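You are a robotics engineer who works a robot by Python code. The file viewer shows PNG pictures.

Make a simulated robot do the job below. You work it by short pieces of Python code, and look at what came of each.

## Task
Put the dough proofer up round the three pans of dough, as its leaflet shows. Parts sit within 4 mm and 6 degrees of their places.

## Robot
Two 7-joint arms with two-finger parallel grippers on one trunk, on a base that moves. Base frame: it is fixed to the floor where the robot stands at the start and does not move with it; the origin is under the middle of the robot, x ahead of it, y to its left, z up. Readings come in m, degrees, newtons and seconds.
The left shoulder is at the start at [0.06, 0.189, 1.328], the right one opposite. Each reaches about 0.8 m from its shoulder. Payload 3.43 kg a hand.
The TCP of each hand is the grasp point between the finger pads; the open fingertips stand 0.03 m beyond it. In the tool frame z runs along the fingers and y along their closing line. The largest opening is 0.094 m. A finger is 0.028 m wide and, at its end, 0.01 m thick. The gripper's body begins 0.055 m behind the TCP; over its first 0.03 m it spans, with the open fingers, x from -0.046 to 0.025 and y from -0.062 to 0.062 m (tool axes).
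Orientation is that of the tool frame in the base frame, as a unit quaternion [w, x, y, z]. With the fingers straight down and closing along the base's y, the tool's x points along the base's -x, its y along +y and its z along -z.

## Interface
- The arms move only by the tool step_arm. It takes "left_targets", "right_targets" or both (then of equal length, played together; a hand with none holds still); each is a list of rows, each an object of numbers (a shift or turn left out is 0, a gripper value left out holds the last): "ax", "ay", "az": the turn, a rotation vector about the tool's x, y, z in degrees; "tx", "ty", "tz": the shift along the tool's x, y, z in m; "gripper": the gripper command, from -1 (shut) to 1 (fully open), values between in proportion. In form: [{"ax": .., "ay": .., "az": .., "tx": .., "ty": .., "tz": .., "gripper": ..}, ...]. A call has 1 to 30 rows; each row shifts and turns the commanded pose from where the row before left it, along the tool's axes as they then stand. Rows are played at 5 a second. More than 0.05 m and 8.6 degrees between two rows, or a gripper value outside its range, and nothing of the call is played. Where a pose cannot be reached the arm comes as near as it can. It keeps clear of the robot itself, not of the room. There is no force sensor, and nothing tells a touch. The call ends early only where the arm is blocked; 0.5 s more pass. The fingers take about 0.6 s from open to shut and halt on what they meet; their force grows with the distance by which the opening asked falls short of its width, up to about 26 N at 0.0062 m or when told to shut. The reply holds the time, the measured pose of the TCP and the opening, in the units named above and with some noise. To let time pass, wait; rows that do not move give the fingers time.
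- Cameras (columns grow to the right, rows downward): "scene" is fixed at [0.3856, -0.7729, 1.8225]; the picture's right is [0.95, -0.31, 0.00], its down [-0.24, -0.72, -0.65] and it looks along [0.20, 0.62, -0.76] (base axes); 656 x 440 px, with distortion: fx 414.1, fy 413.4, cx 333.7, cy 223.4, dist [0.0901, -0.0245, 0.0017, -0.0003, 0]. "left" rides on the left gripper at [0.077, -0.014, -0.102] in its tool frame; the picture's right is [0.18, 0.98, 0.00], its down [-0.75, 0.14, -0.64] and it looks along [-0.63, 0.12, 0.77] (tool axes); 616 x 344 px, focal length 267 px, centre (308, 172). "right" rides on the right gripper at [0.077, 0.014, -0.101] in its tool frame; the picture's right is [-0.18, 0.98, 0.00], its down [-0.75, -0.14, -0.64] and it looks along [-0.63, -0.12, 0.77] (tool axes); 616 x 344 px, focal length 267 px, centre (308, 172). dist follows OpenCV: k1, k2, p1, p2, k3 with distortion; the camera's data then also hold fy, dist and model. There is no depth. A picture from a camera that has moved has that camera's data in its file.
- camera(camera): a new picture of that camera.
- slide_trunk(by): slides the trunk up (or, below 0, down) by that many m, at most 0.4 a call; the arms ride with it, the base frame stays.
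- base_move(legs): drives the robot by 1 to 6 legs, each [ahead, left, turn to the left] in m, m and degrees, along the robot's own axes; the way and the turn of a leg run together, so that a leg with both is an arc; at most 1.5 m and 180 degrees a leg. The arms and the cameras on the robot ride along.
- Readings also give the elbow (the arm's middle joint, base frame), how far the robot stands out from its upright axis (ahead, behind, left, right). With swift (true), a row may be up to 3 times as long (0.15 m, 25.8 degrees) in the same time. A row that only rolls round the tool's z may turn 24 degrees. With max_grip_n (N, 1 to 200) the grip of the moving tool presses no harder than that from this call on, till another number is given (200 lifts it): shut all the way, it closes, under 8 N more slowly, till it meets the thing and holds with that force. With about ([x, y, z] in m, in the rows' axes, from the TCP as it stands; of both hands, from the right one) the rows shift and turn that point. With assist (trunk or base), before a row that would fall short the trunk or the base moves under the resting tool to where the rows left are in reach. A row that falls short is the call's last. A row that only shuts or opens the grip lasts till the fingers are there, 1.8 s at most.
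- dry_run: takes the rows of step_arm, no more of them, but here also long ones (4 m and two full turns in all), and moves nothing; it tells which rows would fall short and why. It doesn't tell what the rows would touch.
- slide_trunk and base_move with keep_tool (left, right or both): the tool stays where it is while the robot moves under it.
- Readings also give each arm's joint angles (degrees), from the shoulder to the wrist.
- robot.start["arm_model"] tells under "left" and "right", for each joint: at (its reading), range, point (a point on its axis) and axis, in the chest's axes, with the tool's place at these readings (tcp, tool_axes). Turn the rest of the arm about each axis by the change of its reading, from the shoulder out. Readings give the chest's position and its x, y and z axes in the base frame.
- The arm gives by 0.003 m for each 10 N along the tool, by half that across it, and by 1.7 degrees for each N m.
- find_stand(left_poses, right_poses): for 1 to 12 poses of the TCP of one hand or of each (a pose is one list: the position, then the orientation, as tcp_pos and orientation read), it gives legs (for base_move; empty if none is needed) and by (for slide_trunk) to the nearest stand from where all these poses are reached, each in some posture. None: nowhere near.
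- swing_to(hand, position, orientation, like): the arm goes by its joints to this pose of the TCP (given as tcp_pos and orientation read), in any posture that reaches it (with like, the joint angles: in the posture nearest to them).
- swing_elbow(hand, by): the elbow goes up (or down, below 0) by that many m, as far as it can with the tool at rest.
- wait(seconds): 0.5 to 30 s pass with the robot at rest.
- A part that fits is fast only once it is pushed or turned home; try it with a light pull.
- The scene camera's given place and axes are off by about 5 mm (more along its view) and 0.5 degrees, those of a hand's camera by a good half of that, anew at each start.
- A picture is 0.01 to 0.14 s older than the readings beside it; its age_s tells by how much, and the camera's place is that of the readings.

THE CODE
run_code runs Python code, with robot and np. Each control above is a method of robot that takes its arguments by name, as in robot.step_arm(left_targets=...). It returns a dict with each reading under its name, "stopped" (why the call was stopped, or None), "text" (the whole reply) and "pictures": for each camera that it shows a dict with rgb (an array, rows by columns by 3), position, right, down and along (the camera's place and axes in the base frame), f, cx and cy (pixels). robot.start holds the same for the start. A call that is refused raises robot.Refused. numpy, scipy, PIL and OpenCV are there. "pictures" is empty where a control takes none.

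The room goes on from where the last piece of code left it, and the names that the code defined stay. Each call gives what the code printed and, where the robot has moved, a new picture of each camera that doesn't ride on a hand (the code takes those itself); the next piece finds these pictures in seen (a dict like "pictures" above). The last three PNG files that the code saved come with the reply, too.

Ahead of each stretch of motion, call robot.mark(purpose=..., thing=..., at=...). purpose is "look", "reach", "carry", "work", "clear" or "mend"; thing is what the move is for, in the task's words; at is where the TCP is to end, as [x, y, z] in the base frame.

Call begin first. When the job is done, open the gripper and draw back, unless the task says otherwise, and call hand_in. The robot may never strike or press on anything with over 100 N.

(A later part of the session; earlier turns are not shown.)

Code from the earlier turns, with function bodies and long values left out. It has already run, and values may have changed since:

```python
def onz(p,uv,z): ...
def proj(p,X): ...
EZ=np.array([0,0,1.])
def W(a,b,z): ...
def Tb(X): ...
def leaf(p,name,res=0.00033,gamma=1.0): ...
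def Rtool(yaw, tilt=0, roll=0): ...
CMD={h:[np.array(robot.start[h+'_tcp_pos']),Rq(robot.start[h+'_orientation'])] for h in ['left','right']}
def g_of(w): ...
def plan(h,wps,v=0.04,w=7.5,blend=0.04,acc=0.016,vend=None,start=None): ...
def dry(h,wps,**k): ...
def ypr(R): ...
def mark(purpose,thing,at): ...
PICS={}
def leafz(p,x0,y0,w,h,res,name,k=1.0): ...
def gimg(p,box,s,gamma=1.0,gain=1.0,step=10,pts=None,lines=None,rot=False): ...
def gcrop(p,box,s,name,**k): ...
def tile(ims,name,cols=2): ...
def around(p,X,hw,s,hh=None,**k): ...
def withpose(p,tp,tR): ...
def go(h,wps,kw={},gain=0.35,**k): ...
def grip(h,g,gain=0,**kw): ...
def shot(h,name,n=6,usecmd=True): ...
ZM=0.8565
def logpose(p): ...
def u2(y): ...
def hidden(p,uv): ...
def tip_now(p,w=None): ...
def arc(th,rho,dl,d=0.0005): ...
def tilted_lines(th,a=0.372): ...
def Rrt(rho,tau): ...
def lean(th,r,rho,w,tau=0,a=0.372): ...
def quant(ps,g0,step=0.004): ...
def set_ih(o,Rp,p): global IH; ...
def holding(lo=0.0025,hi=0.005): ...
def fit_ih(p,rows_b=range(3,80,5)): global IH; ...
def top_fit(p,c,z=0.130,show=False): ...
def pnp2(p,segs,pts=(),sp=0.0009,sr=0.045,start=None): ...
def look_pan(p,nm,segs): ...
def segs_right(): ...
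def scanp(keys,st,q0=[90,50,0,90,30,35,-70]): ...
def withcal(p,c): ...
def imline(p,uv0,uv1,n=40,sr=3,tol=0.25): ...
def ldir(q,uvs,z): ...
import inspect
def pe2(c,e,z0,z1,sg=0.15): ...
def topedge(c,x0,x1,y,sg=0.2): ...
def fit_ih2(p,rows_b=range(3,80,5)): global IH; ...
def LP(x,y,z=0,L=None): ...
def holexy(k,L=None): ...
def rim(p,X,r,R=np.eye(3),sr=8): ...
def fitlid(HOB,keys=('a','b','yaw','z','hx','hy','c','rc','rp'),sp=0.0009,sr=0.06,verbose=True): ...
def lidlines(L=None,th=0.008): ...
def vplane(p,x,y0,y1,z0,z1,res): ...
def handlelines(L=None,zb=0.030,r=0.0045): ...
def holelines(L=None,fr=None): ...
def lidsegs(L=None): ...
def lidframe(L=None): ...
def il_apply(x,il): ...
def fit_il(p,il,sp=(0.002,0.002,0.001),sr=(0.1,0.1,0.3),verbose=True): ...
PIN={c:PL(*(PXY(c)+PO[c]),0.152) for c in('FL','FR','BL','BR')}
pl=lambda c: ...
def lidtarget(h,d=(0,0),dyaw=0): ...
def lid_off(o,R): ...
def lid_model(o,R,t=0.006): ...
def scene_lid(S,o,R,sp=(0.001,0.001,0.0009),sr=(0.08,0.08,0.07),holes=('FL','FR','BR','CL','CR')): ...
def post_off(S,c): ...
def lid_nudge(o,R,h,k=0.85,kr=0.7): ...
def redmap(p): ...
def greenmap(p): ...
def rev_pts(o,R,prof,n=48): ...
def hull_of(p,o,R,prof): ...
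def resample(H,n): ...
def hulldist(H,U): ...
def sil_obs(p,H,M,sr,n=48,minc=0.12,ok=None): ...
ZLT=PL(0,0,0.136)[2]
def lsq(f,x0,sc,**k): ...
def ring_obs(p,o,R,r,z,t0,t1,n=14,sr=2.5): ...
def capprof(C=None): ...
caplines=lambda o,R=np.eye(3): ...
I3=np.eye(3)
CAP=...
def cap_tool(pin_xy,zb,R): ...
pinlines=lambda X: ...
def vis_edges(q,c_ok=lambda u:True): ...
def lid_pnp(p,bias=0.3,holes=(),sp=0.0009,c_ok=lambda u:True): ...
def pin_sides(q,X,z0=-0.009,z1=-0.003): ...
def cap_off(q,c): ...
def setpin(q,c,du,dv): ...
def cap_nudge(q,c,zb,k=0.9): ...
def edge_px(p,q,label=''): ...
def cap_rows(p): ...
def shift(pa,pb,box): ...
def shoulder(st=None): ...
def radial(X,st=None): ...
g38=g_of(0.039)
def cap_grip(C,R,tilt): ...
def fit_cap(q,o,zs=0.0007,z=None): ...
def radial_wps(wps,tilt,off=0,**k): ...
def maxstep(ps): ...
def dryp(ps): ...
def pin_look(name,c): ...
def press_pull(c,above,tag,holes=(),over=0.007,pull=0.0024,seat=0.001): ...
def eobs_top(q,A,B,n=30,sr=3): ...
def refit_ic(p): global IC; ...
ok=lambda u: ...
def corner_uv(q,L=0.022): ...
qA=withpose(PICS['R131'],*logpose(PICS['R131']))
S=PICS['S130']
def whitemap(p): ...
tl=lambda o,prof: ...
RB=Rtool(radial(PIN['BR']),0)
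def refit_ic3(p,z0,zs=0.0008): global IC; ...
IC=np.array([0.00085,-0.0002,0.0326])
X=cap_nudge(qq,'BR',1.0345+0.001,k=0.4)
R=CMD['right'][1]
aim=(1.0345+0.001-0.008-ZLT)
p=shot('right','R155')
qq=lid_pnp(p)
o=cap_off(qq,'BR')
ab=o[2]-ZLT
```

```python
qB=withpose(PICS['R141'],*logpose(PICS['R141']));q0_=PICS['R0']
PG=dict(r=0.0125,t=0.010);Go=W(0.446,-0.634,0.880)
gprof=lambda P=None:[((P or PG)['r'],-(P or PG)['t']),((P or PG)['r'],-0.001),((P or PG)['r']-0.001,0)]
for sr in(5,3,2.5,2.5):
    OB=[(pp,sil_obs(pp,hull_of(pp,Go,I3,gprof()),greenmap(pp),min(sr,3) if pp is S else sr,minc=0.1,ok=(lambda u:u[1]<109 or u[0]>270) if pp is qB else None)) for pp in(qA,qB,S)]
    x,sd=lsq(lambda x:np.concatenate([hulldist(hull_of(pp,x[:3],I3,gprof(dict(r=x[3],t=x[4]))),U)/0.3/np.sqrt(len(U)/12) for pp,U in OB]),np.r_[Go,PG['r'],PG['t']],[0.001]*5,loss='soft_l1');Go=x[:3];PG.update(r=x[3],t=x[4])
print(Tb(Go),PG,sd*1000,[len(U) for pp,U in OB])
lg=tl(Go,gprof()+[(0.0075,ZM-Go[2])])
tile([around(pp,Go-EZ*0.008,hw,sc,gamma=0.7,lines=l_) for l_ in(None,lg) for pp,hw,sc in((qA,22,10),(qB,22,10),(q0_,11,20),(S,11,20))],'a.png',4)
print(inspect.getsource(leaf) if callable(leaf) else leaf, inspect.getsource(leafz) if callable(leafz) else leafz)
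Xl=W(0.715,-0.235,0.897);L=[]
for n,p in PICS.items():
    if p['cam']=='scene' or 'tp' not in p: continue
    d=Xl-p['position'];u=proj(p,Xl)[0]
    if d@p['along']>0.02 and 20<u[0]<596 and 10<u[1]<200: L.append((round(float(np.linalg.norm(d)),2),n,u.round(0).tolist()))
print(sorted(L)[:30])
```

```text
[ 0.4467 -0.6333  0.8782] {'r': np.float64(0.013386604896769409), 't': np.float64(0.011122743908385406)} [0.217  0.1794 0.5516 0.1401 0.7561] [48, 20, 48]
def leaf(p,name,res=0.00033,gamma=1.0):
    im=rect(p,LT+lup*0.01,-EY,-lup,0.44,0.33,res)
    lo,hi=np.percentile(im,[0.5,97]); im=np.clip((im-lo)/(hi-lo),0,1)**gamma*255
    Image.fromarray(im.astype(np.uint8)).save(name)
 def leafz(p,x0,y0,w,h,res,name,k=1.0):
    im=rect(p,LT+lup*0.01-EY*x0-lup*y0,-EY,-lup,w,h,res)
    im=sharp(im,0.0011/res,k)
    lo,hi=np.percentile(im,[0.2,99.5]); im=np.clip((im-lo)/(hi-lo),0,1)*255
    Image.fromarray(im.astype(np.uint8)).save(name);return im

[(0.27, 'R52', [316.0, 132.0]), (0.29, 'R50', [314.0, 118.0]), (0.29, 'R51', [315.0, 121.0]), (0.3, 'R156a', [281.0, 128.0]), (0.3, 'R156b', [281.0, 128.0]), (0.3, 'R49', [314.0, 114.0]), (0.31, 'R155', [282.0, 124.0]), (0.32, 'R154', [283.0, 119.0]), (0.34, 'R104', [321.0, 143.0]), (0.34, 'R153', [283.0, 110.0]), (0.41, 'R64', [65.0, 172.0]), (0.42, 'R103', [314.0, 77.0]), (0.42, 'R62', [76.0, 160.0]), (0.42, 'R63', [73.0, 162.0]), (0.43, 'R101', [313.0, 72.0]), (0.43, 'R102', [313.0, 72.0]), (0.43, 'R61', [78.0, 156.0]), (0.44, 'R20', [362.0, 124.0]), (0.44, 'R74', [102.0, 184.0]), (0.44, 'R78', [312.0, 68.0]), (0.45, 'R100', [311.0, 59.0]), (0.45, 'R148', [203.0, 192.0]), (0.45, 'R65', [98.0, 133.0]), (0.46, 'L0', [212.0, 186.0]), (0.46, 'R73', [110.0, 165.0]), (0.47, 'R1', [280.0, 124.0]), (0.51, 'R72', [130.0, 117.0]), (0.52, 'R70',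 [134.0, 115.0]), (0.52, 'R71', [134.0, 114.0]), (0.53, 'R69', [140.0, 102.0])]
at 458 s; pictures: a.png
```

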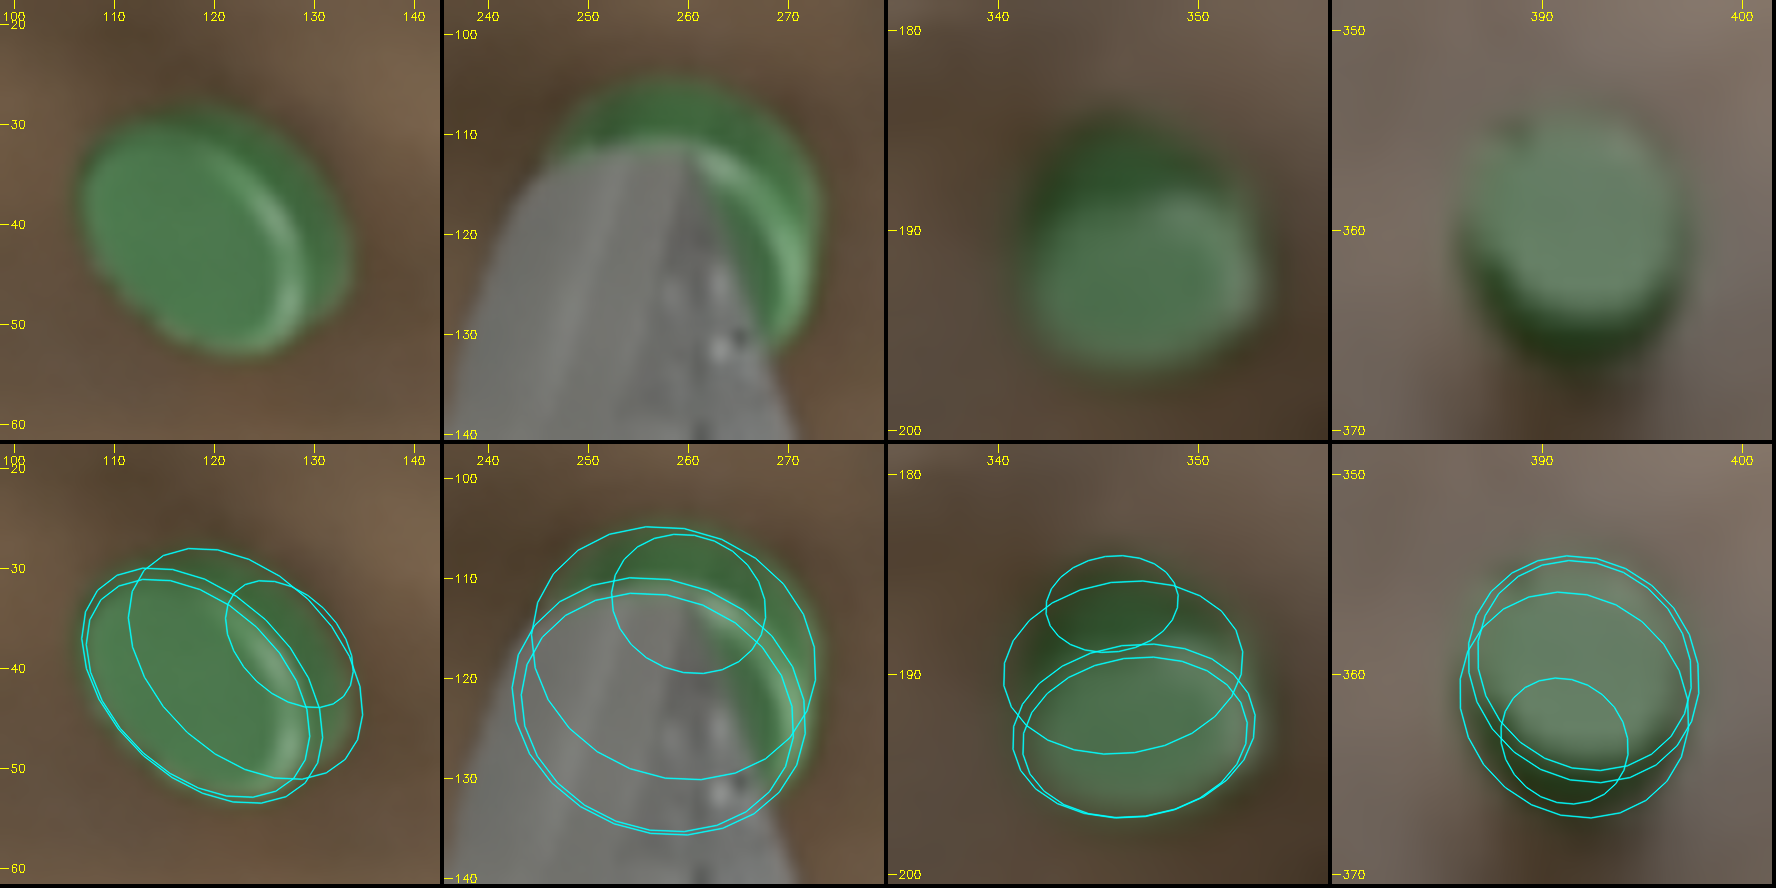

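```python
ims=[]
for n in('R52','R104','R103','R20','R64','R1'):
    ims.append(leafz(PICS[n],0.22,0.19,0.22,0.12,0.00037,'t.png',k=0.8).astype(np.uint8))
tile(ims,'a.png',3)
```

```text
at 458 s; pictures: t.png, a.png
```

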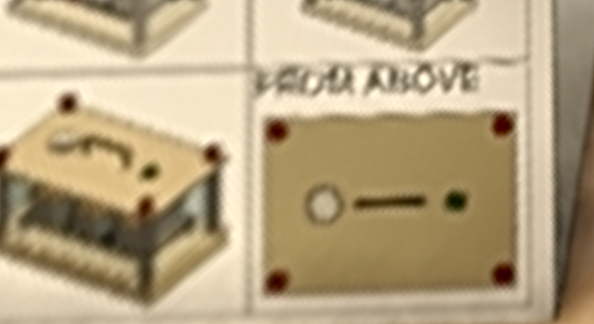

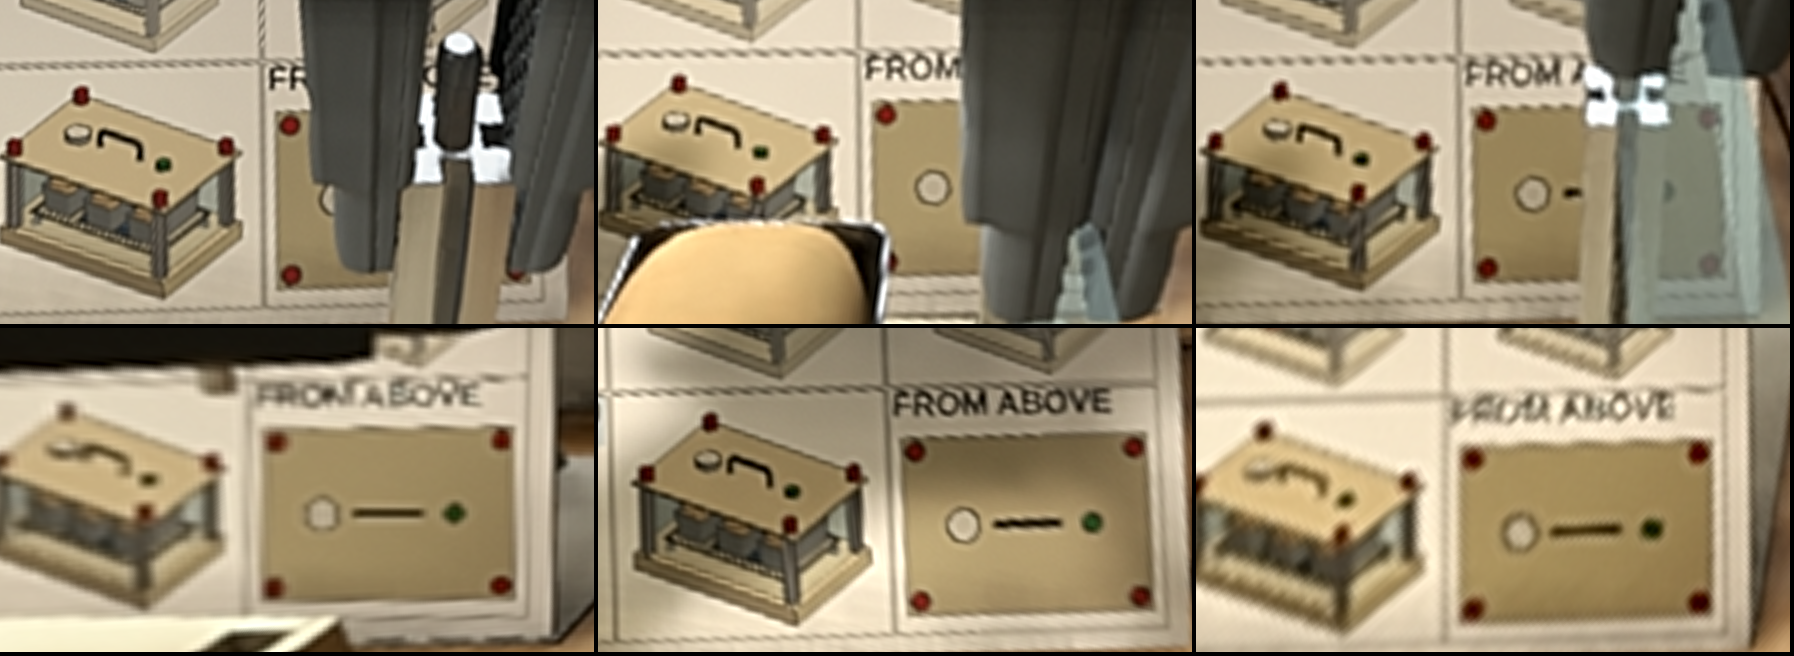

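```python
X,R=CMD['right']
go('right',[(X-EZ*0.003,R,None,0.003)],acc=0.004,gain=0)
X,R=CMD['right']
RG=Rtool(-25,0);XG=np.r_[Go[:2],Go[2]-PG['t']+0.002+0.030]
V=W(0.59,-0.35,1.09)
wps=[(np.r_[X[:2],1.088],R,None,0.02),(V,Rtool(15,0),None,0.04),(XG+EZ*0.05,RG,g_of(0.041),0.04),(XG,RG,None,0.014)]
bl=[0.015,0.05,0.025];dry('right',wps,blend=bl)
mark('clear','red cap',wps[0][0]);grip('right',g38)
mark('reach','green plug',XG)
go('right',wps,blend=bl)
p=shot('right','R157');q=withpose(p,*logpose(p))
tile([gimg(q,(245,80,355,185),8,gamma=0.7),gimg(q,(245,80,355,185),8,gamma=0.7,lines=lg)],'a.png')
```

```text
right t 458.3 stop None tcp [ 0.6371 -0.2341  1.0504] [29.57 -0.03  0.11] err mm [0.1 0.8 0.4] deg [0.07 0.09 0.13] w 0.0247 q [55, 45, 28, 73, 0, 34, -1]
19 rows; every row is in reach
right t 458.9 stop None tcp [ 0.6375 -0.2349  1.0492] [29.6  -0.1   0.02] err mm [ 0.4 -0.1 -0.7] deg [-0.04  0.1   0.16] w 0.0385 q [55, 45, 28, 73, 0, 34, -1]
right t 463.7 stop None tcp [ 0.4483 -0.6332  0.8986] [-25.18  -0.12   0.1 ] err mm [ 1.6  0.1 -0.5] deg [ 0.14  0.07 -0.18] w 0.0407 q [124, 46, 55, 84, 0, -5, -15]
at 464 s; pictures: scene, a.png
```

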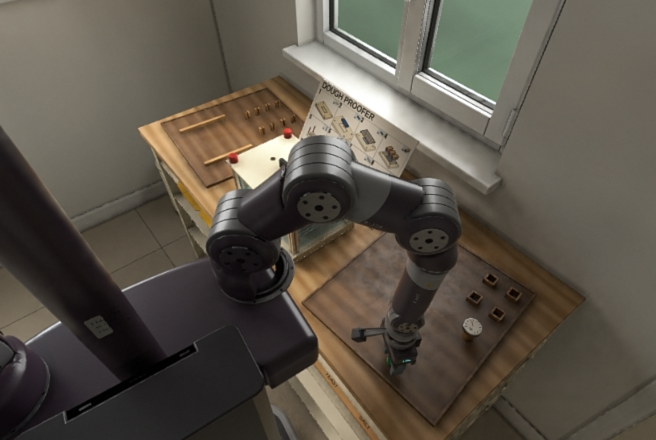

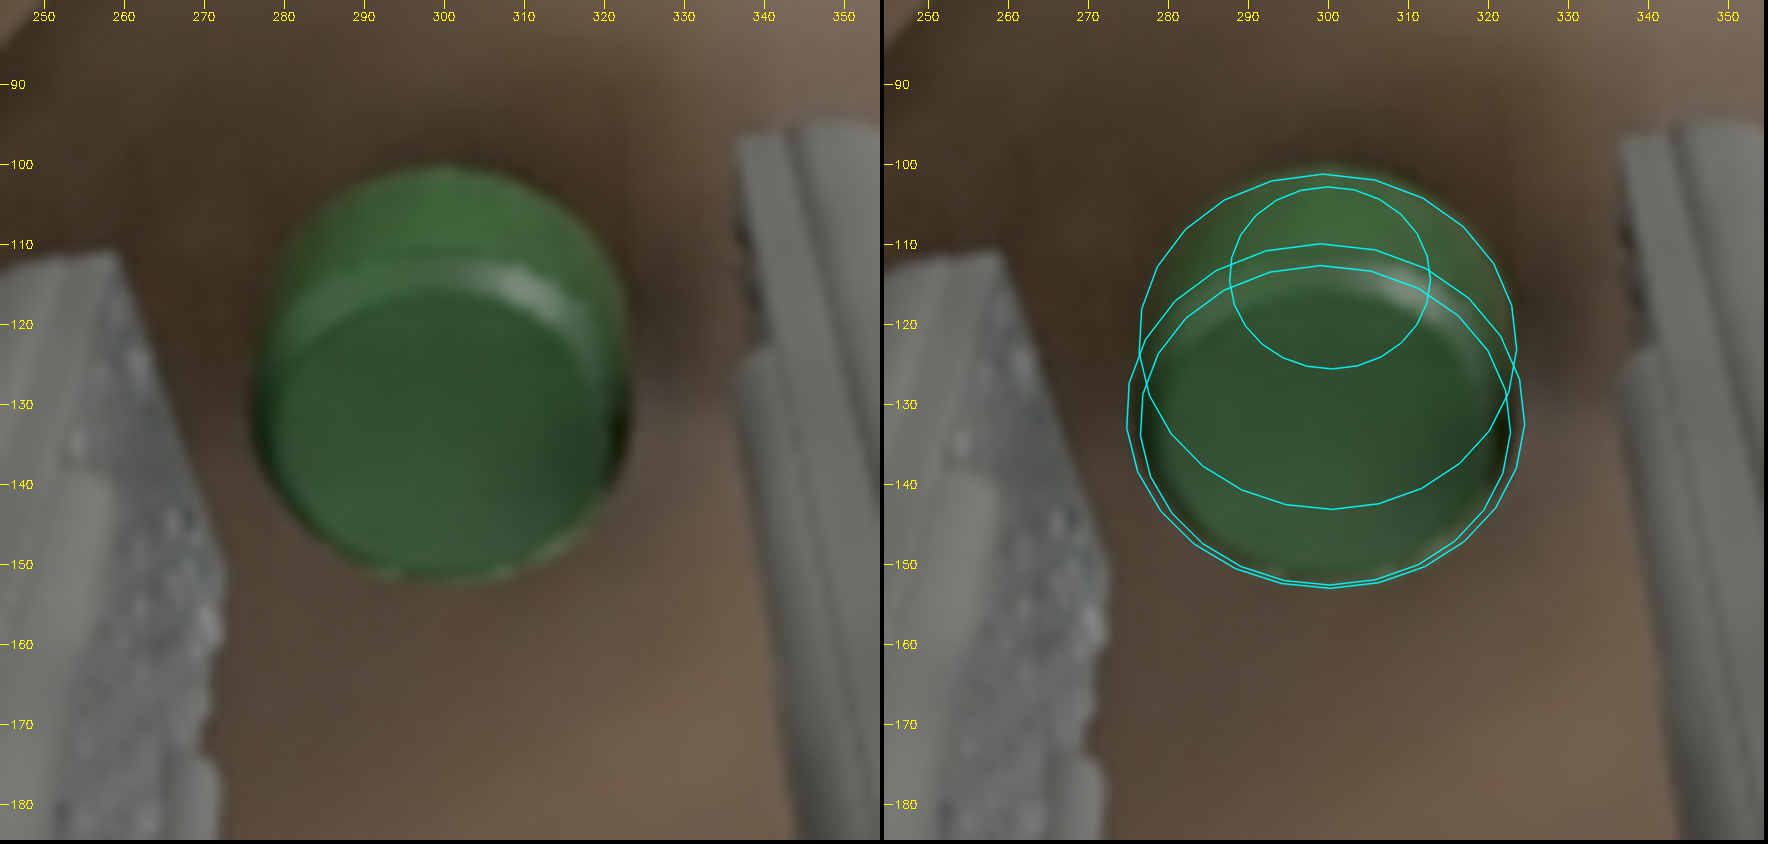

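```python
PG=dict(r=0.013,t=0.012,c=0.002,r2=0.011)
def gprof(P=None): P=P or PG;return [(P['r'],-P['t']),(P['r'],-P['c']),(P['r2'],0)]
o=Go.copy()
for sr in(4,3,2.5):
    U=sil_obs(q,hull_of(q,o,I3,gprof()),greenmap(q),sr,n=60,minc=0.05);V=ring_obs(q,o,I3,PG['r2'],0,-70,70,sr=sr)
    def f(x):
        P=dict(r=x[3],t=x[4],c=x[5],r2=x[6]);return np.r_[hulldist(hull_of(q,x[:3],I3,gprof(P)),U)/0.3/2,hulldist(hull_of(q,x[:3],I3,gprof(P)[2:]),V)/0.3/1.5,(x[2]-0.8783)/0.0007,(x[5]-0.002)/0.001]
    x,sd=lsq(f,np.r_[o,PG['r'],PG['t'],PG['c'],PG['r2']],[0.001]*7,loss='soft_l1');o=x[:3];PG=dict(zip(('r','t','c','r2'),x[3:]))
print(Tb(o),PG,(sd*1000).round(2),len(U),len(V),np.std(f(x)));IG=q['tR'].T@(o-q['tp']);print('top in tool',IG*1000);IG[1]=0;LG=o[2]-ZM
grip('right',-1);holding(0.022,0.029)
HOLE={'CR':LP(0,-0.085),'CL':LP(0,0.085)}
RB=Rtool(70,0);XH=HOLE['CR']+EZ*(0.020+LG)-RB@IG;print(Tb(XH));X,R=CMD['right']
V=W(0.51,-0.33,1.10)
wps=[(X+EZ*0.04,R,None,0.02),(V,Rtool(40,0),None,0.04),(XH,RB,None,0.03)]
dry('right',wps,blend=[0.02,0.06]);print([Tb(P_).round(3).tolist() for P_,R_,g in plan('right',wps,blend=[0.02,0.06])])
```

```text
[ 0.447  -0.6335  0.8783] {'r': np.float64(0.012921912909411935), 't': np.float64(0.013907517635026515), 'c': np.float64(0.0017688996360092886), 'r2': np.float64(0.011161300269835053)} [0.55 0.18 0.7  0.13 0.78 0.63 0.33] 60 14 0.7482407527785989
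top in tool [ 0.9925 -0.8755 20.2546]
right t 464.3 stop None tcp [ 0.4478 -0.6329  0.8979] [-25.14  -0.14   0.13] err mm [ 0.   0.4 -0.8] deg [ 0.17  0.08 -0.15] w 0.0245 q [124, 46, 55, 84, 0, -5, -15]
[ 0.5419 -0.1729  1.0804]
18 rows; every row is in reach
[[0.448, -0.633, 0.909], [0.448, -0.632, 0.929], [0.451, -0.619, 0.946], [0.457, -0.588, 0.963], [0.464, -0.554, 0.981], [0.471, -0.521, 0.999], [0.478, -0.487, 1.017], [0.485, -0.453, 1.035], [0.492, -0.419, 1.053], [0.499, -0.385, 1.071], [0.506, -0.35, 1.086], [0.512, -0.32, 1.093], [0.518, -0.292, 1.094], [0.524, -0.263, 1.092], [0.529, -0.235, 1.088], [0.535, -0.206, 1.085], [0.54, -0.182, 1.082], [0.542, -0.173, 1.08]]
at 464 s; pictures: scene
```

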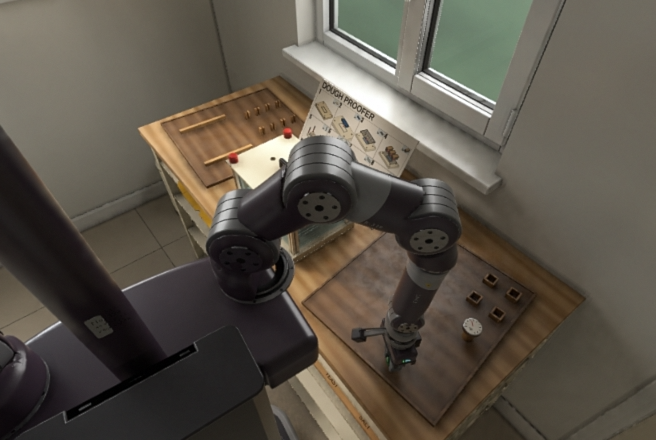

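```python
mark('carry','green plug',HOLE['CR']+EZ*0.012-RB@IG)
go('right',wps,blend=[0.02,0.06]);holding(0.022,0.029)
p=shot('right','R158');q=withpose(p,*logpose(p))
def fit_hole(q,X,t0=-80,t1=80,r=0.0083,srs=(6,3,2)):
    X=X.copy()
    for sr in srs:
        U=ring_obs(q,X,I3,r,0,t0,t1,n=20,sr=sr)
        f=lambda x:hulldist(hull_of(q,np.r_[x,ZLT],I3,[(r,0)]),U)/0.3
        x,sd=lsq(f,X[:2],[0.001]*2,loss='soft_l1');X=np.r_[x,ZLT]
    print('hole',Tb(X),len(U),round(float(np.std(f(x))),2),(sd*1000).round(2));return X
Hx=fit_hole(q,HOLE['CR'])
gl=lambda q:tl(q['tp']+q['tR']@IG,gprof())
tile([gimg(q,(260,55,345,165),8,gamma=0.8),gimg(q,(260,55,345,165),8,gamma=0.8,lines=gl(q)+tl(Hx,[(0.0083,0)]))],'a.png');gcrop(q,(0,0,616,260),3,'b.png',lines=lidlines(th=0.006))
```

```text
right t 468.4 stop None tcp [ 0.5425 -0.1713  1.0798] [70.09 -0.16 -0.  ] err mm [ 0.5  1.6 -0.6] deg [-0.15  0.05  0.09] w 0.0245 q [40, 34, 31, 84, 0, 31, -27]
hole [ 0.5421 -0.1759  1.0184] 20 0.35 [0.07 0.06]
at 468 s; pictures: scene, a.png, b.png
```

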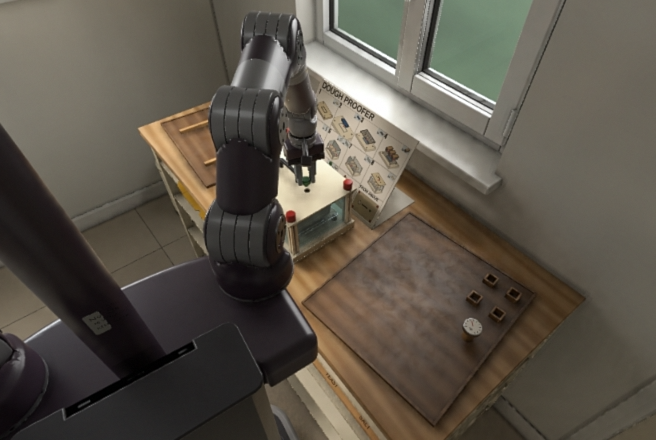

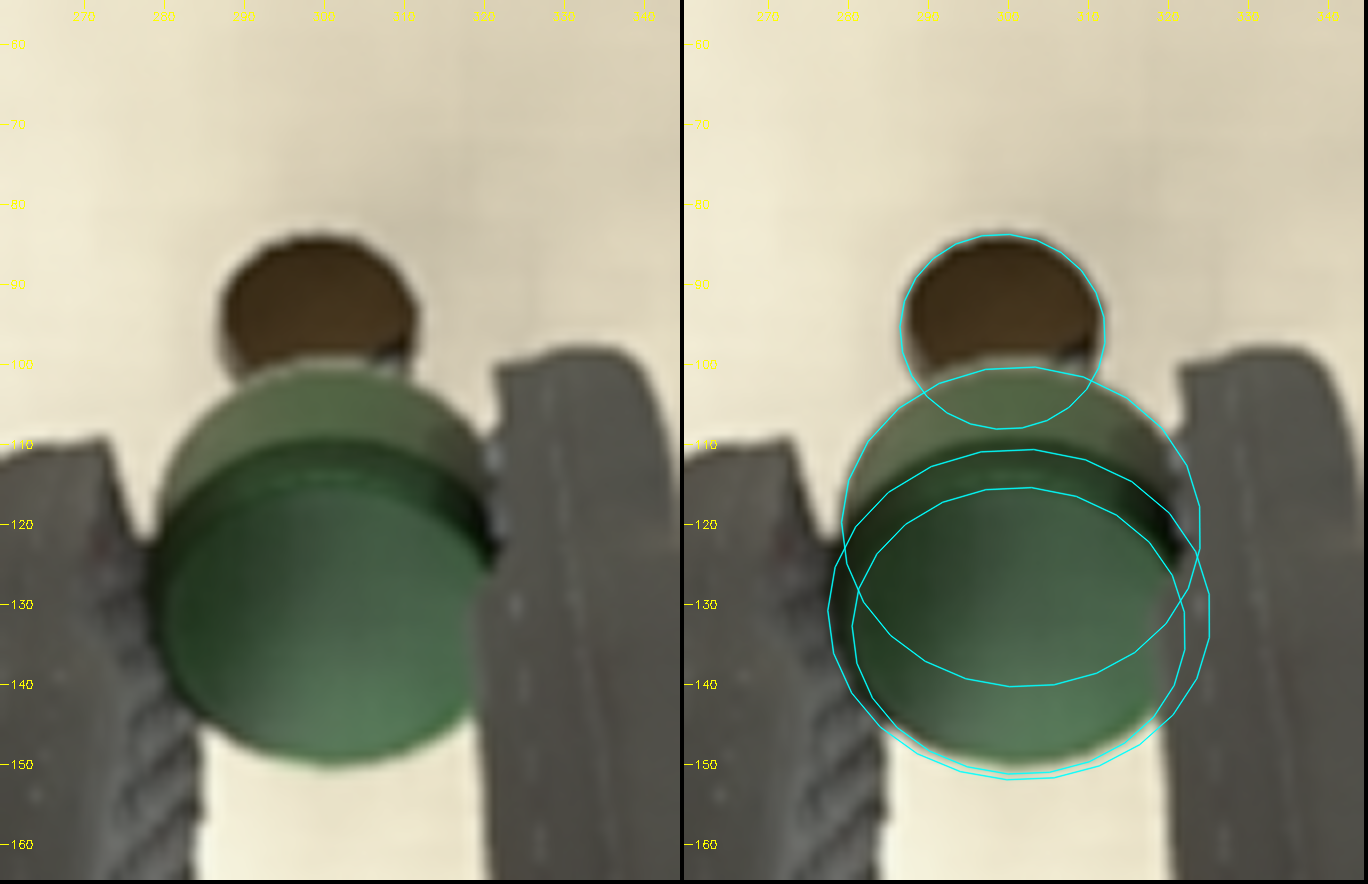

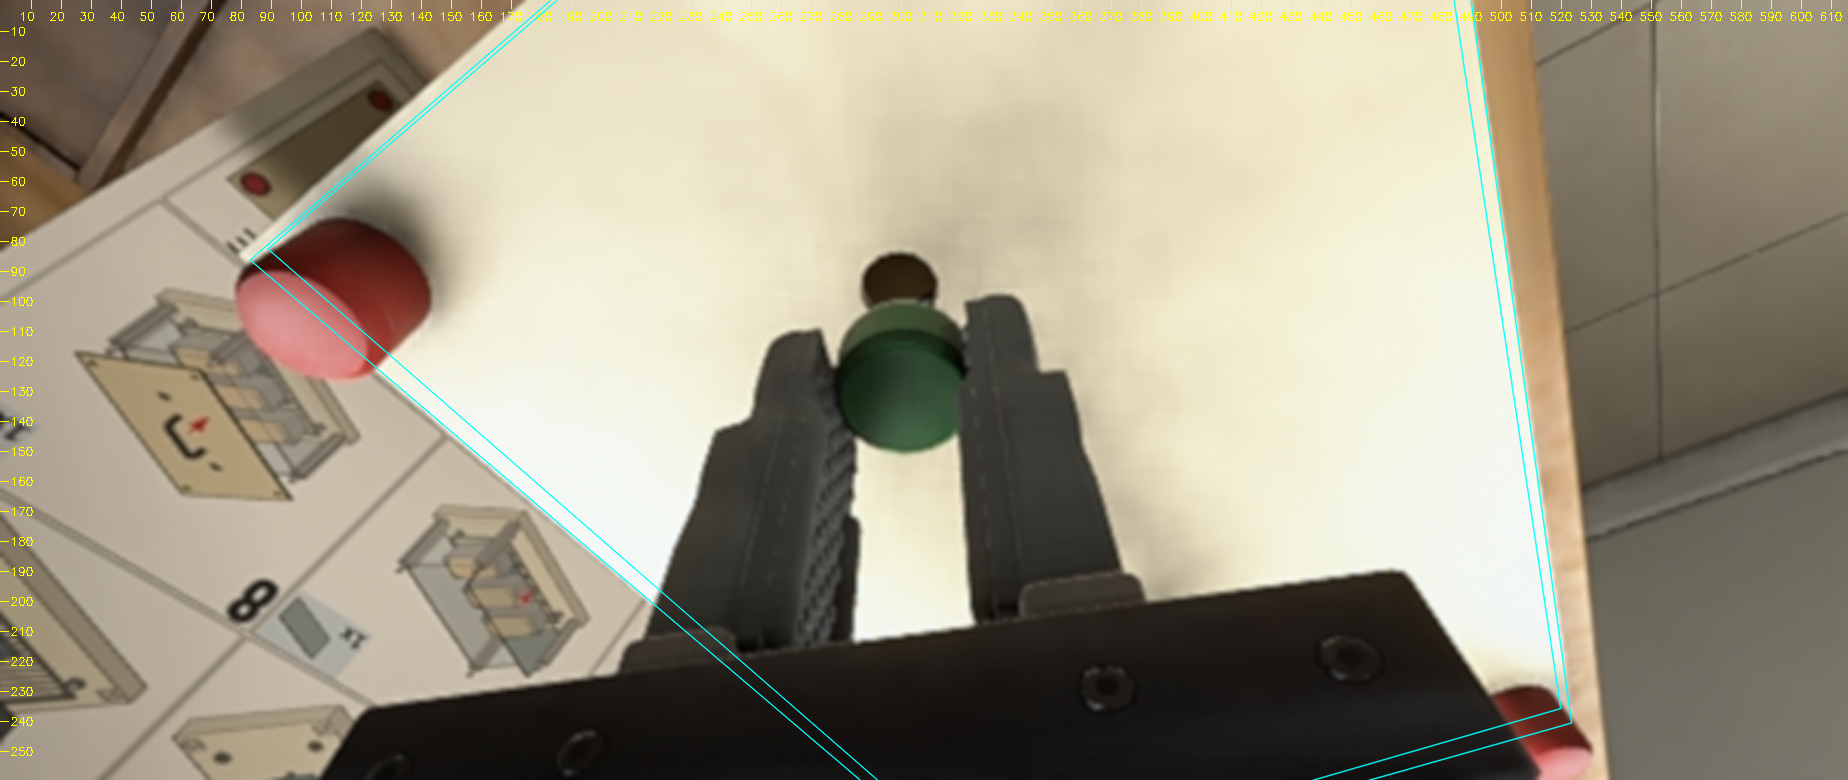

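```python
def refit_ig(p):
    global IG
    q=withpose(p,*logpose(p))
    for sr in(3,2):
        o=q['tp']+q['tR']@IG;A=ring_obs(q,o,I3,PG['r'],-PG['t'],-55,55,n=14,sr=sr);B=ring_obs(q,o,I3,PG['r'],-PG['c'],145,215,n=10,sr=sr);V=ring_obs(q,o,I3,PG['r2'],0,-50,50,sr=sr)
        U=np.vstack([x for x in(A,B) if len(x)]);g0=IG.copy()
        def f(x):
            o=q['tp']+q['tR']@(g0+[x[0],x[1],0]);return np.r_[hulldist(hull_of(q,o,I3,gprof()),U)/0.4,(hulldist(hull_of(q,o,I3,gprof()[2:]),V)/0.5 if len(V) else []),(g0[1]+x[1])/0.0002]
        x,sd=lsq(f,[0,0],[0.001]*2,loss='soft_l1');IG=g0+[x[0],x[1],0]
    print('IG',(IG*1000).round(2),len(A),len(B),len(V),round(float(np.std(f(x))),2))
refit_ig(p);qq=lid_pnp(p);Hx=fit_hole(qq,HOLE['CR'])
def plug_off(q,Hx): o=q['tp']+q['tR']@IG;print('plug off mm',(Tb(o-Hx)[:2]*1000).round(2),'tip above lid',round((o[2]-LG-ZLT)*1000,2),ypr(q['tR']));return o
o=plug_off(qq,Hx)
d=Hx+EZ*(LG+0.005)-o;d[:2]*=0.72
X,R=CMD['right'];go('right',[(X+d,R,None,0.005)],acc=0.004,gain=0)
p=shot('right','R159');qq=lid_pnp(p);plug_off(qq,Hx);Hx2=fit_hole(qq,Hx,-45,45,srs=(2.5,2));o=plug_off(qq,Hx2)
tile([gimg(qq,(260,75,345,165),9,gamma=0.8),gimg(qq,(260,75,345,165),9,gamma=0.8,lines=gl(qq)+tl(Hx,[(0.0083,0)]))],'a.png')
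```

```text
IG [ 1.78 -0.22 20.25] 14 10 13 1.44
dev [-0.18  2.09 -0.38] [ 0.01 -0.   -0.1 ] [(21, -0.03, 0.12), (30, 0.06, 0.11), (30, 0.0, 0.2)]
hole [ 0.5418 -0.1739  1.0184] 20 0.34 [0.07 0.06]
plug off mm [0.06 2.9 ] tip above lid 19.01 [69.99 -0.15 -0.  ]
right t 470.3 stop None tcp [ 0.541  -0.1739  1.0664] [70.08 -0.14 -0.  ] err mm [-1.2  0.1  0.4] deg [-0.12  0.04  0.08] w 0.0245 q [41, 36, 31, 84, 0, 29, -27]
dev [ 1.04  0.9  -0.66] [-0.03 -0.01 -0.03] [(20, 0.07, 0.21), (30, 0.04, 0.09), (29, -0.02, 0.19)]
plug off mm [-0.15 -0.87] tip above lid 5.31 [70.05 -0.16 -0.02]
hole [ 0.5417 -0.1742  1.0184] 20 1.01 [0.13 0.07]
plug off mm [-0.06 -0.55] tip above lid 5.31 [70.05 -0.16 -0.02]
at 470 s; pictures: scene, a.png
```

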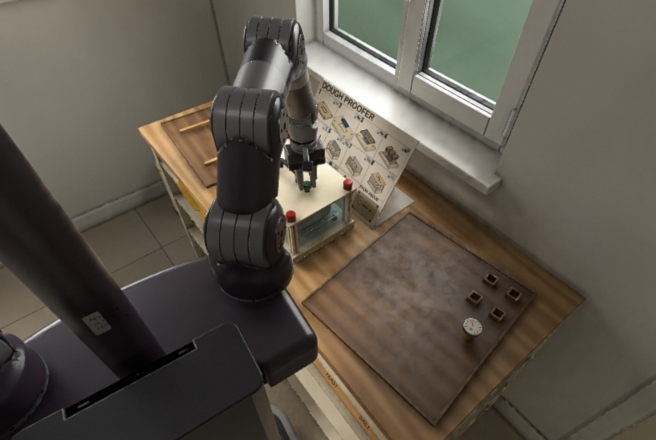

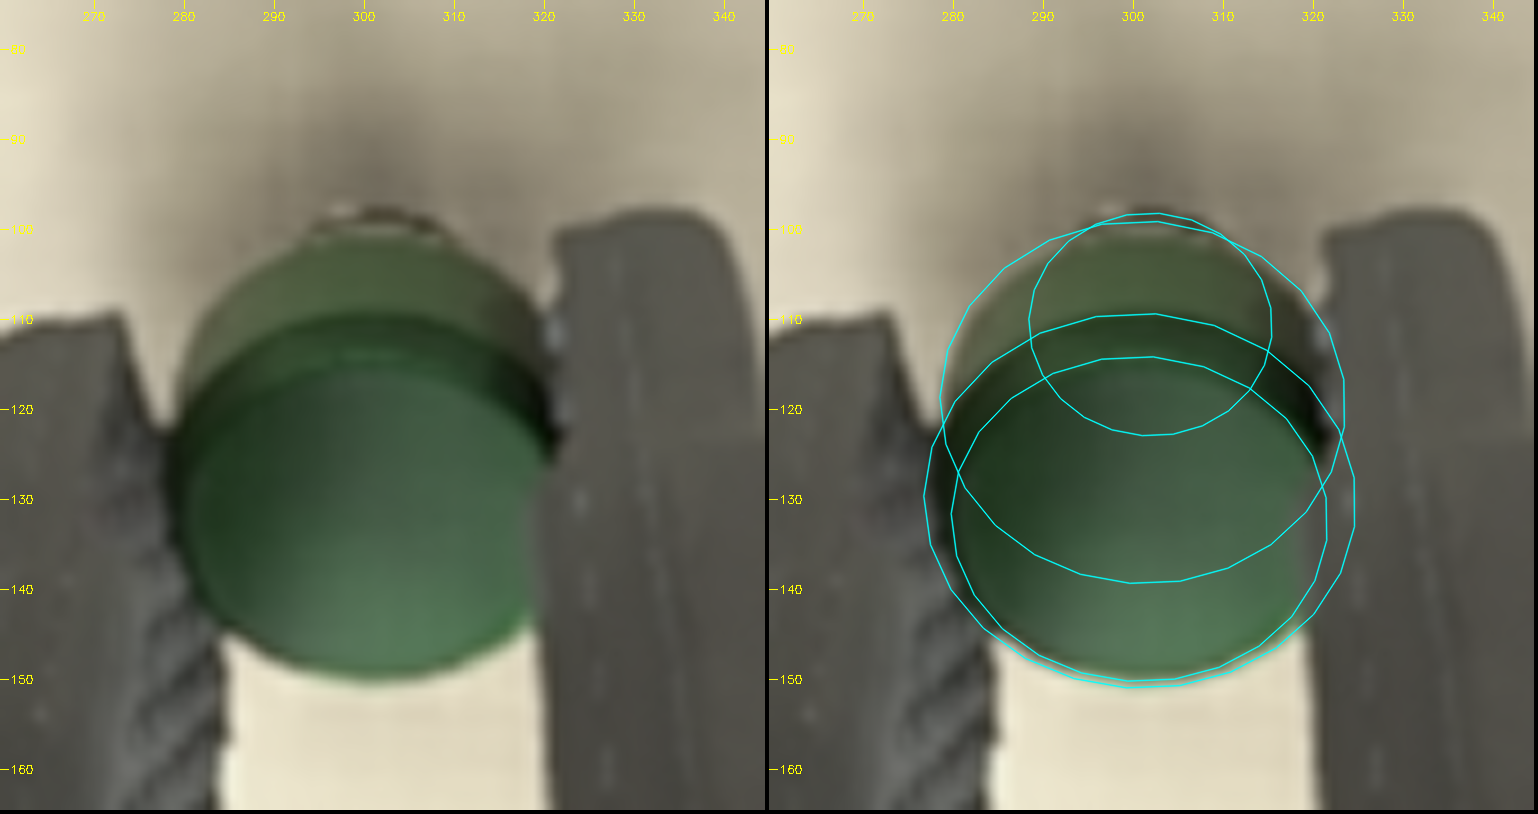

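```python
Hm=(Hx+Hx2)/2;d=Hm+EZ*(LG+0.001)-o;d[:2]*=0.55
X,R=CMD['right'];go('right',[(X+d,R,None,0.002),(X+d-EZ*0.005,R,None,0.002)],acc=0.004,blend=0.0005,gain=0)
p=shot('right','R160');qq=lid_pnp(p);o=plug_off(qq,Hm);print('aimed -4')
tile([gimg(qq,(260,75,345,165),9,gamma=0.8,lines=gl(qq))],'a.png',1)
```

```text
right t 471.5 stop None tcp [ 0.5425 -0.1753  1.0567] [70.05 -0.03 -0.03] err mm [ 0.2 -1.7 -0. ] deg [-0.03 -0.02  0.05] w 0.0245 q [41, 37, 32, 83, 0, 28, -27]
dev [-0.35  2.45 -0.24] [-0.    0.   -0.02] [(17, 0.02, 0.08), (30, 0.0, 0.12), (28, 0.02, 0.2)]
plug off mm [-0.04 -0.52] tip above lid -3.99 [70.03 -0.03 -0.03]
aimed -4
at 472 s; pictures: scene, a.png
```

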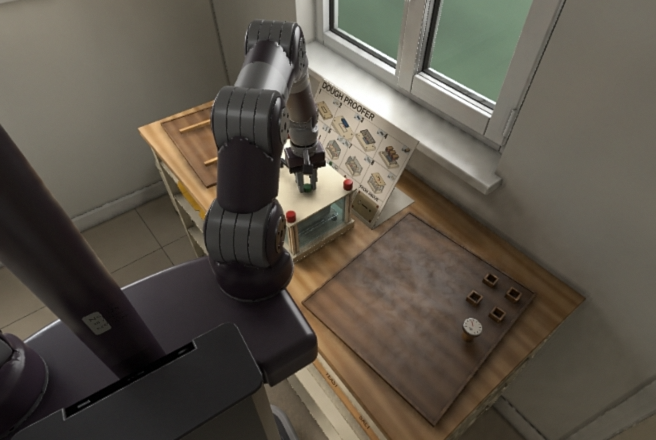

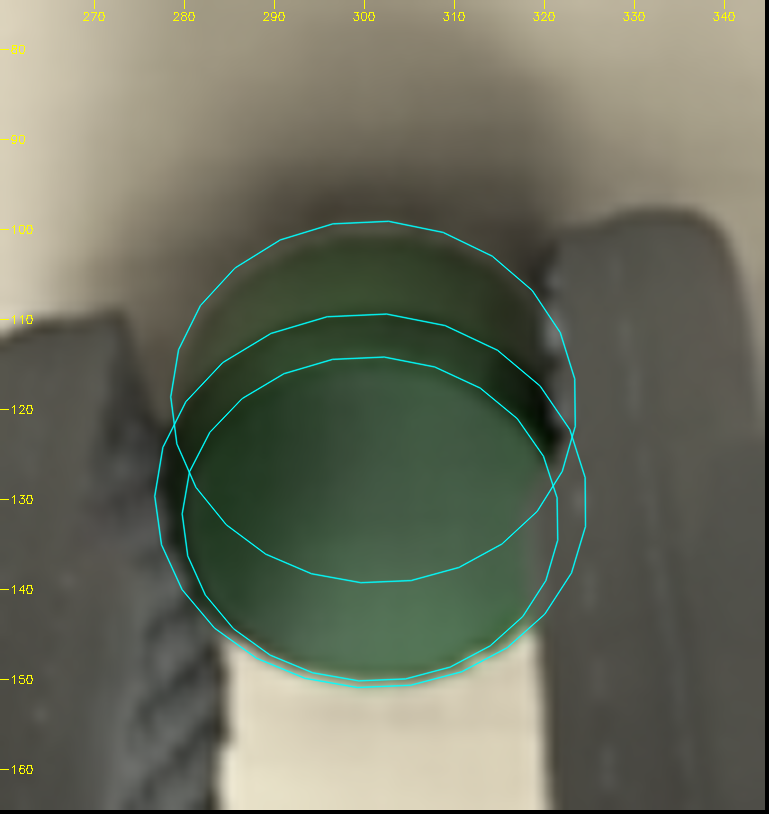

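```python
mark('work','green plug',HOLE['CR']+EZ*0.012-RB@IG)
X,R=CMD['right'];Xref=X.copy();zref=qq['tp'][2]
go('right',[(X-EZ*0.0122,R,None,0.003)],acc=0.004,gain=0)
pa=shot('right','R161');qa=lid_pnp(pa);o=plug_off(qa,Hm);print('head top above lid',(o[2]-ZLT)*1000,'went down',(zref-qa['tp'][2])*1000)
tile([gimg(qa,(260,75,345,165),9,gamma=0.7),gimg(qa,(260,75,345,165),9,gamma=0.7,lines=gl(qa))],'a.png')
```

```text
right t 472.7 stop None tcp [ 0.5421 -0.1747  1.0522] [69.99  0.02 -0.1 ] err mm [-0.2 -1.1  7.7] deg [-0.01 -0.1  -0.01] w 0.0245 q [41, 38, 32, 82, 0, 27, -27]
dev [ 0.82  1.97 -0.93] [-0.04 -0.   -0.06] [(16, 0.01, 0.05), (29, 0.14, 0.2), (27, 0.05, 0.18)]
plug off mm [ 0.83 -0.41] tip above lid -9.14 [69.93 -0.01 -0.11]
head top above lid 12.659231636229507 went down 5.155039028708952
at 473 s; pictures: scene, a.png
```

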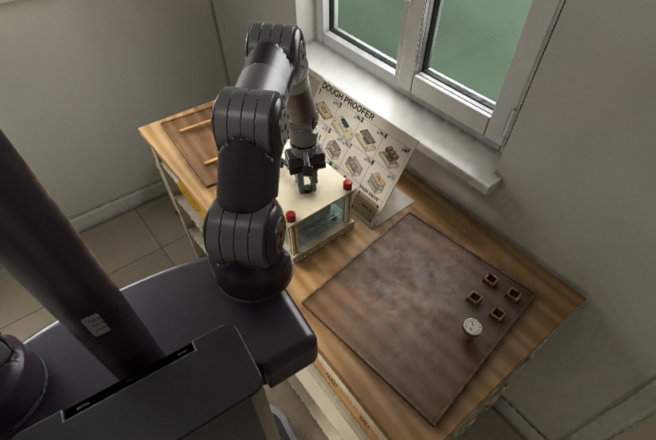

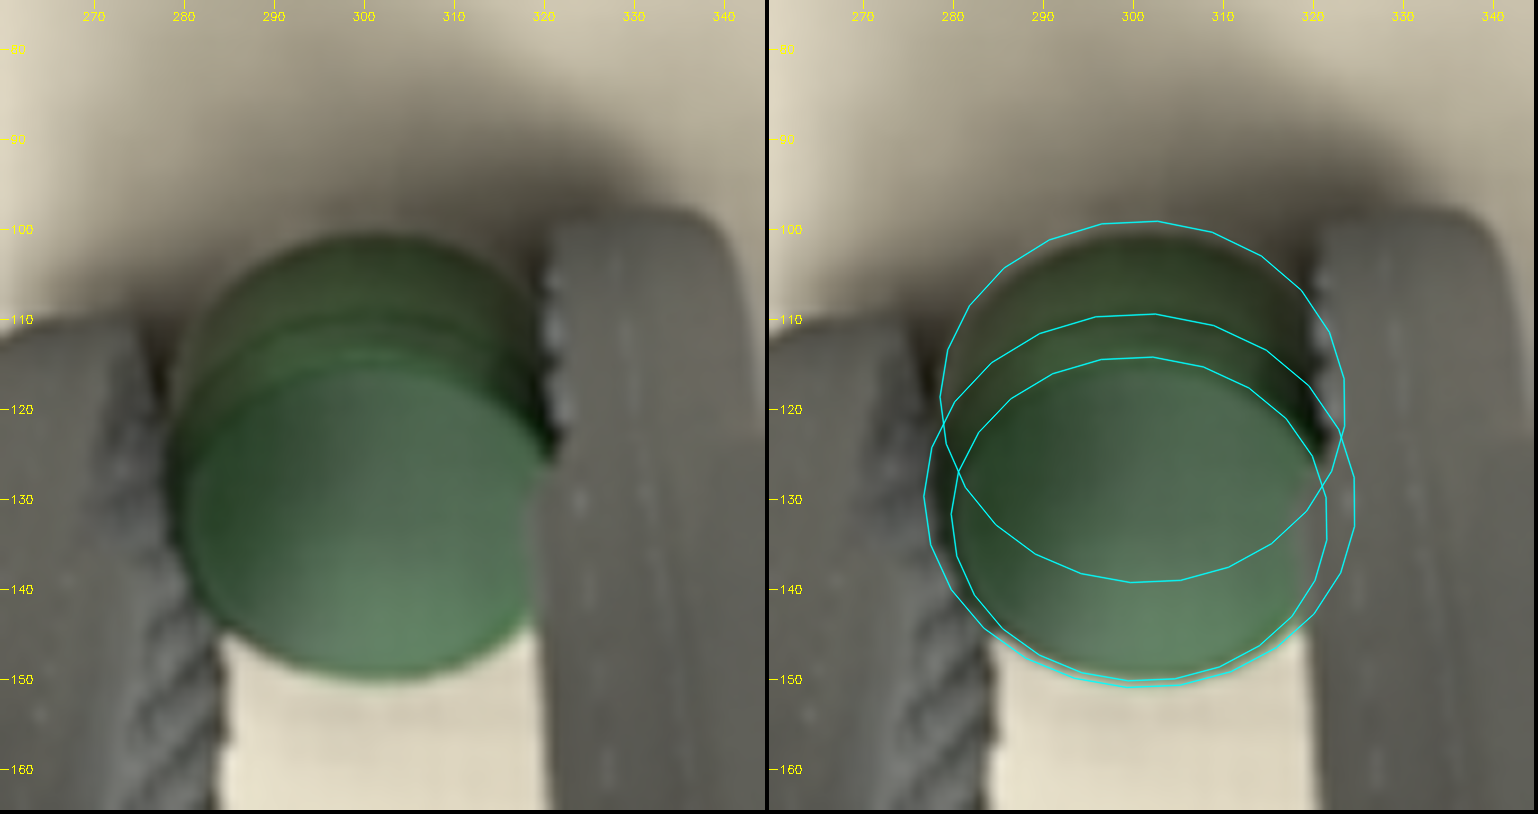

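```python
go('right',[(Xref-EZ*0.0027,R,None,0.003)],acc=0.004,gain=0)
pb=shot('right','R162');qb=lid_pnp(pb);o=plug_off(qb,Hm);print('head top above lid',(o[2]-ZLT)*1000)
edge_px(pa,qa,'pressed');edge_px(pb,qa,'pulled')
Xc=np.r_[PIN['BR'][:2],ZLT+0.012];u=proj(qa,Xc)[0];box=(max(int(u[0])-45,0),int(u[1])-35,int(u[0])+45,int(u[1])+5)
print('cap shift px',shift(pa,pb,box),'per mm',(proj(qa,Xc-EZ*0.001)[0]-u).round(2))
tile([gimg(pa,(20,60,400,190),2.4,gamma=0.7),gimg(pb,(20,60,400,190),2.4,gamma=0.7)],'a.png')
```

```text
right t 474.0 stop None tcp [ 0.5421 -0.1757  1.056 ] [70.03 -0.16 -0.  ] err mm [-0.2 -2.1  2. ] deg [-0.14  0.05  0.03] w 0.0245 q [41, 37, 32, 83, 0, 28, -27]
dev [ 0.27  0.   -0.98] [-0.  0.  0.] [(17, 0.03, 0.07), (30, 0.02, 0.12)]
plug off mm [ 0.17 -3.41] tip above lid -5.44 [70.04 -0.17 -0.01]
head top above lid 16.363990685490883
pressed [-0.28, 0.46, -0.29]
pulled [3.33, -5.42, 0.69]
cap shift px [ 3.02 -2.42] per mm [ 1.18 -0.97]
at 474 s; pictures: scene, a.png
```

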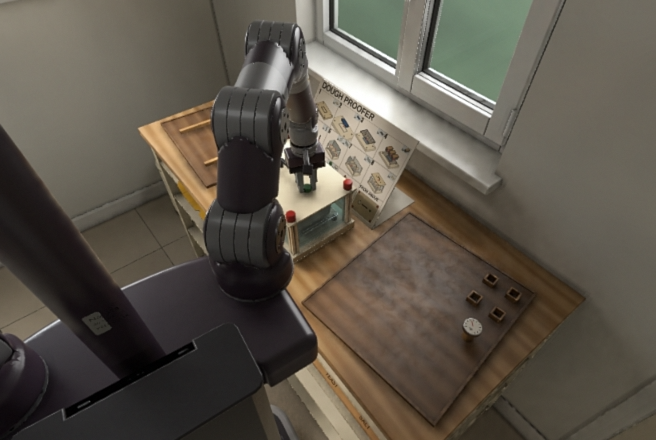

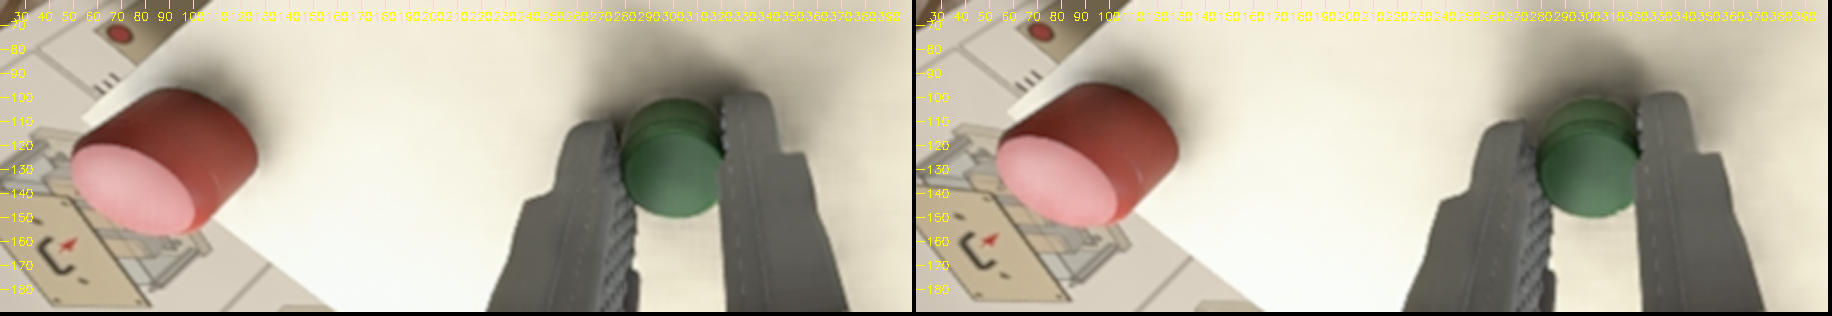

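```python
go('right',[(Xref+EZ*0.0065,R,None,0.004)],acc=0.004,gain=0)
p=shot('right','R163');qq=lid_pnp(p);o=plug_off(qq,Hm)
tile([gimg(qq,(260,75,345,165),9,gamma=0.7),gimg(qq,(260,75,345,165),9,gamma=0.7,lines=gl(qq)+tl(Hm,[(0.0083,0)]))],'a.png')
S=shot('scene','S163',n=16);tile([around(S,Hm+EZ*0.01,12,36)],'b.png',1)
```

```text
right t 474.8 stop None tcp [ 0.5424 -0.1737  1.0642] [69.97 -0.17  0.01] err mm [ 0.1 -0.2  1. ] deg [-0.14  0.06 -0.03] w 0.0245 q [41, 36, 31, 84, 0, 29, -27]
dev [ 0.79  0.82 -0.63] [-0.01 -0.01  0.03] [(19, 0.06, 0.18), (30, -0.03, 0.11), (27, -0.0, 0.16)]
plug off mm [ 0.96 -0.63] tip above lid 3.16 [70.01 -0.17 -0.  ]
at 475 s; pictures: scene, a.png, b.png
```

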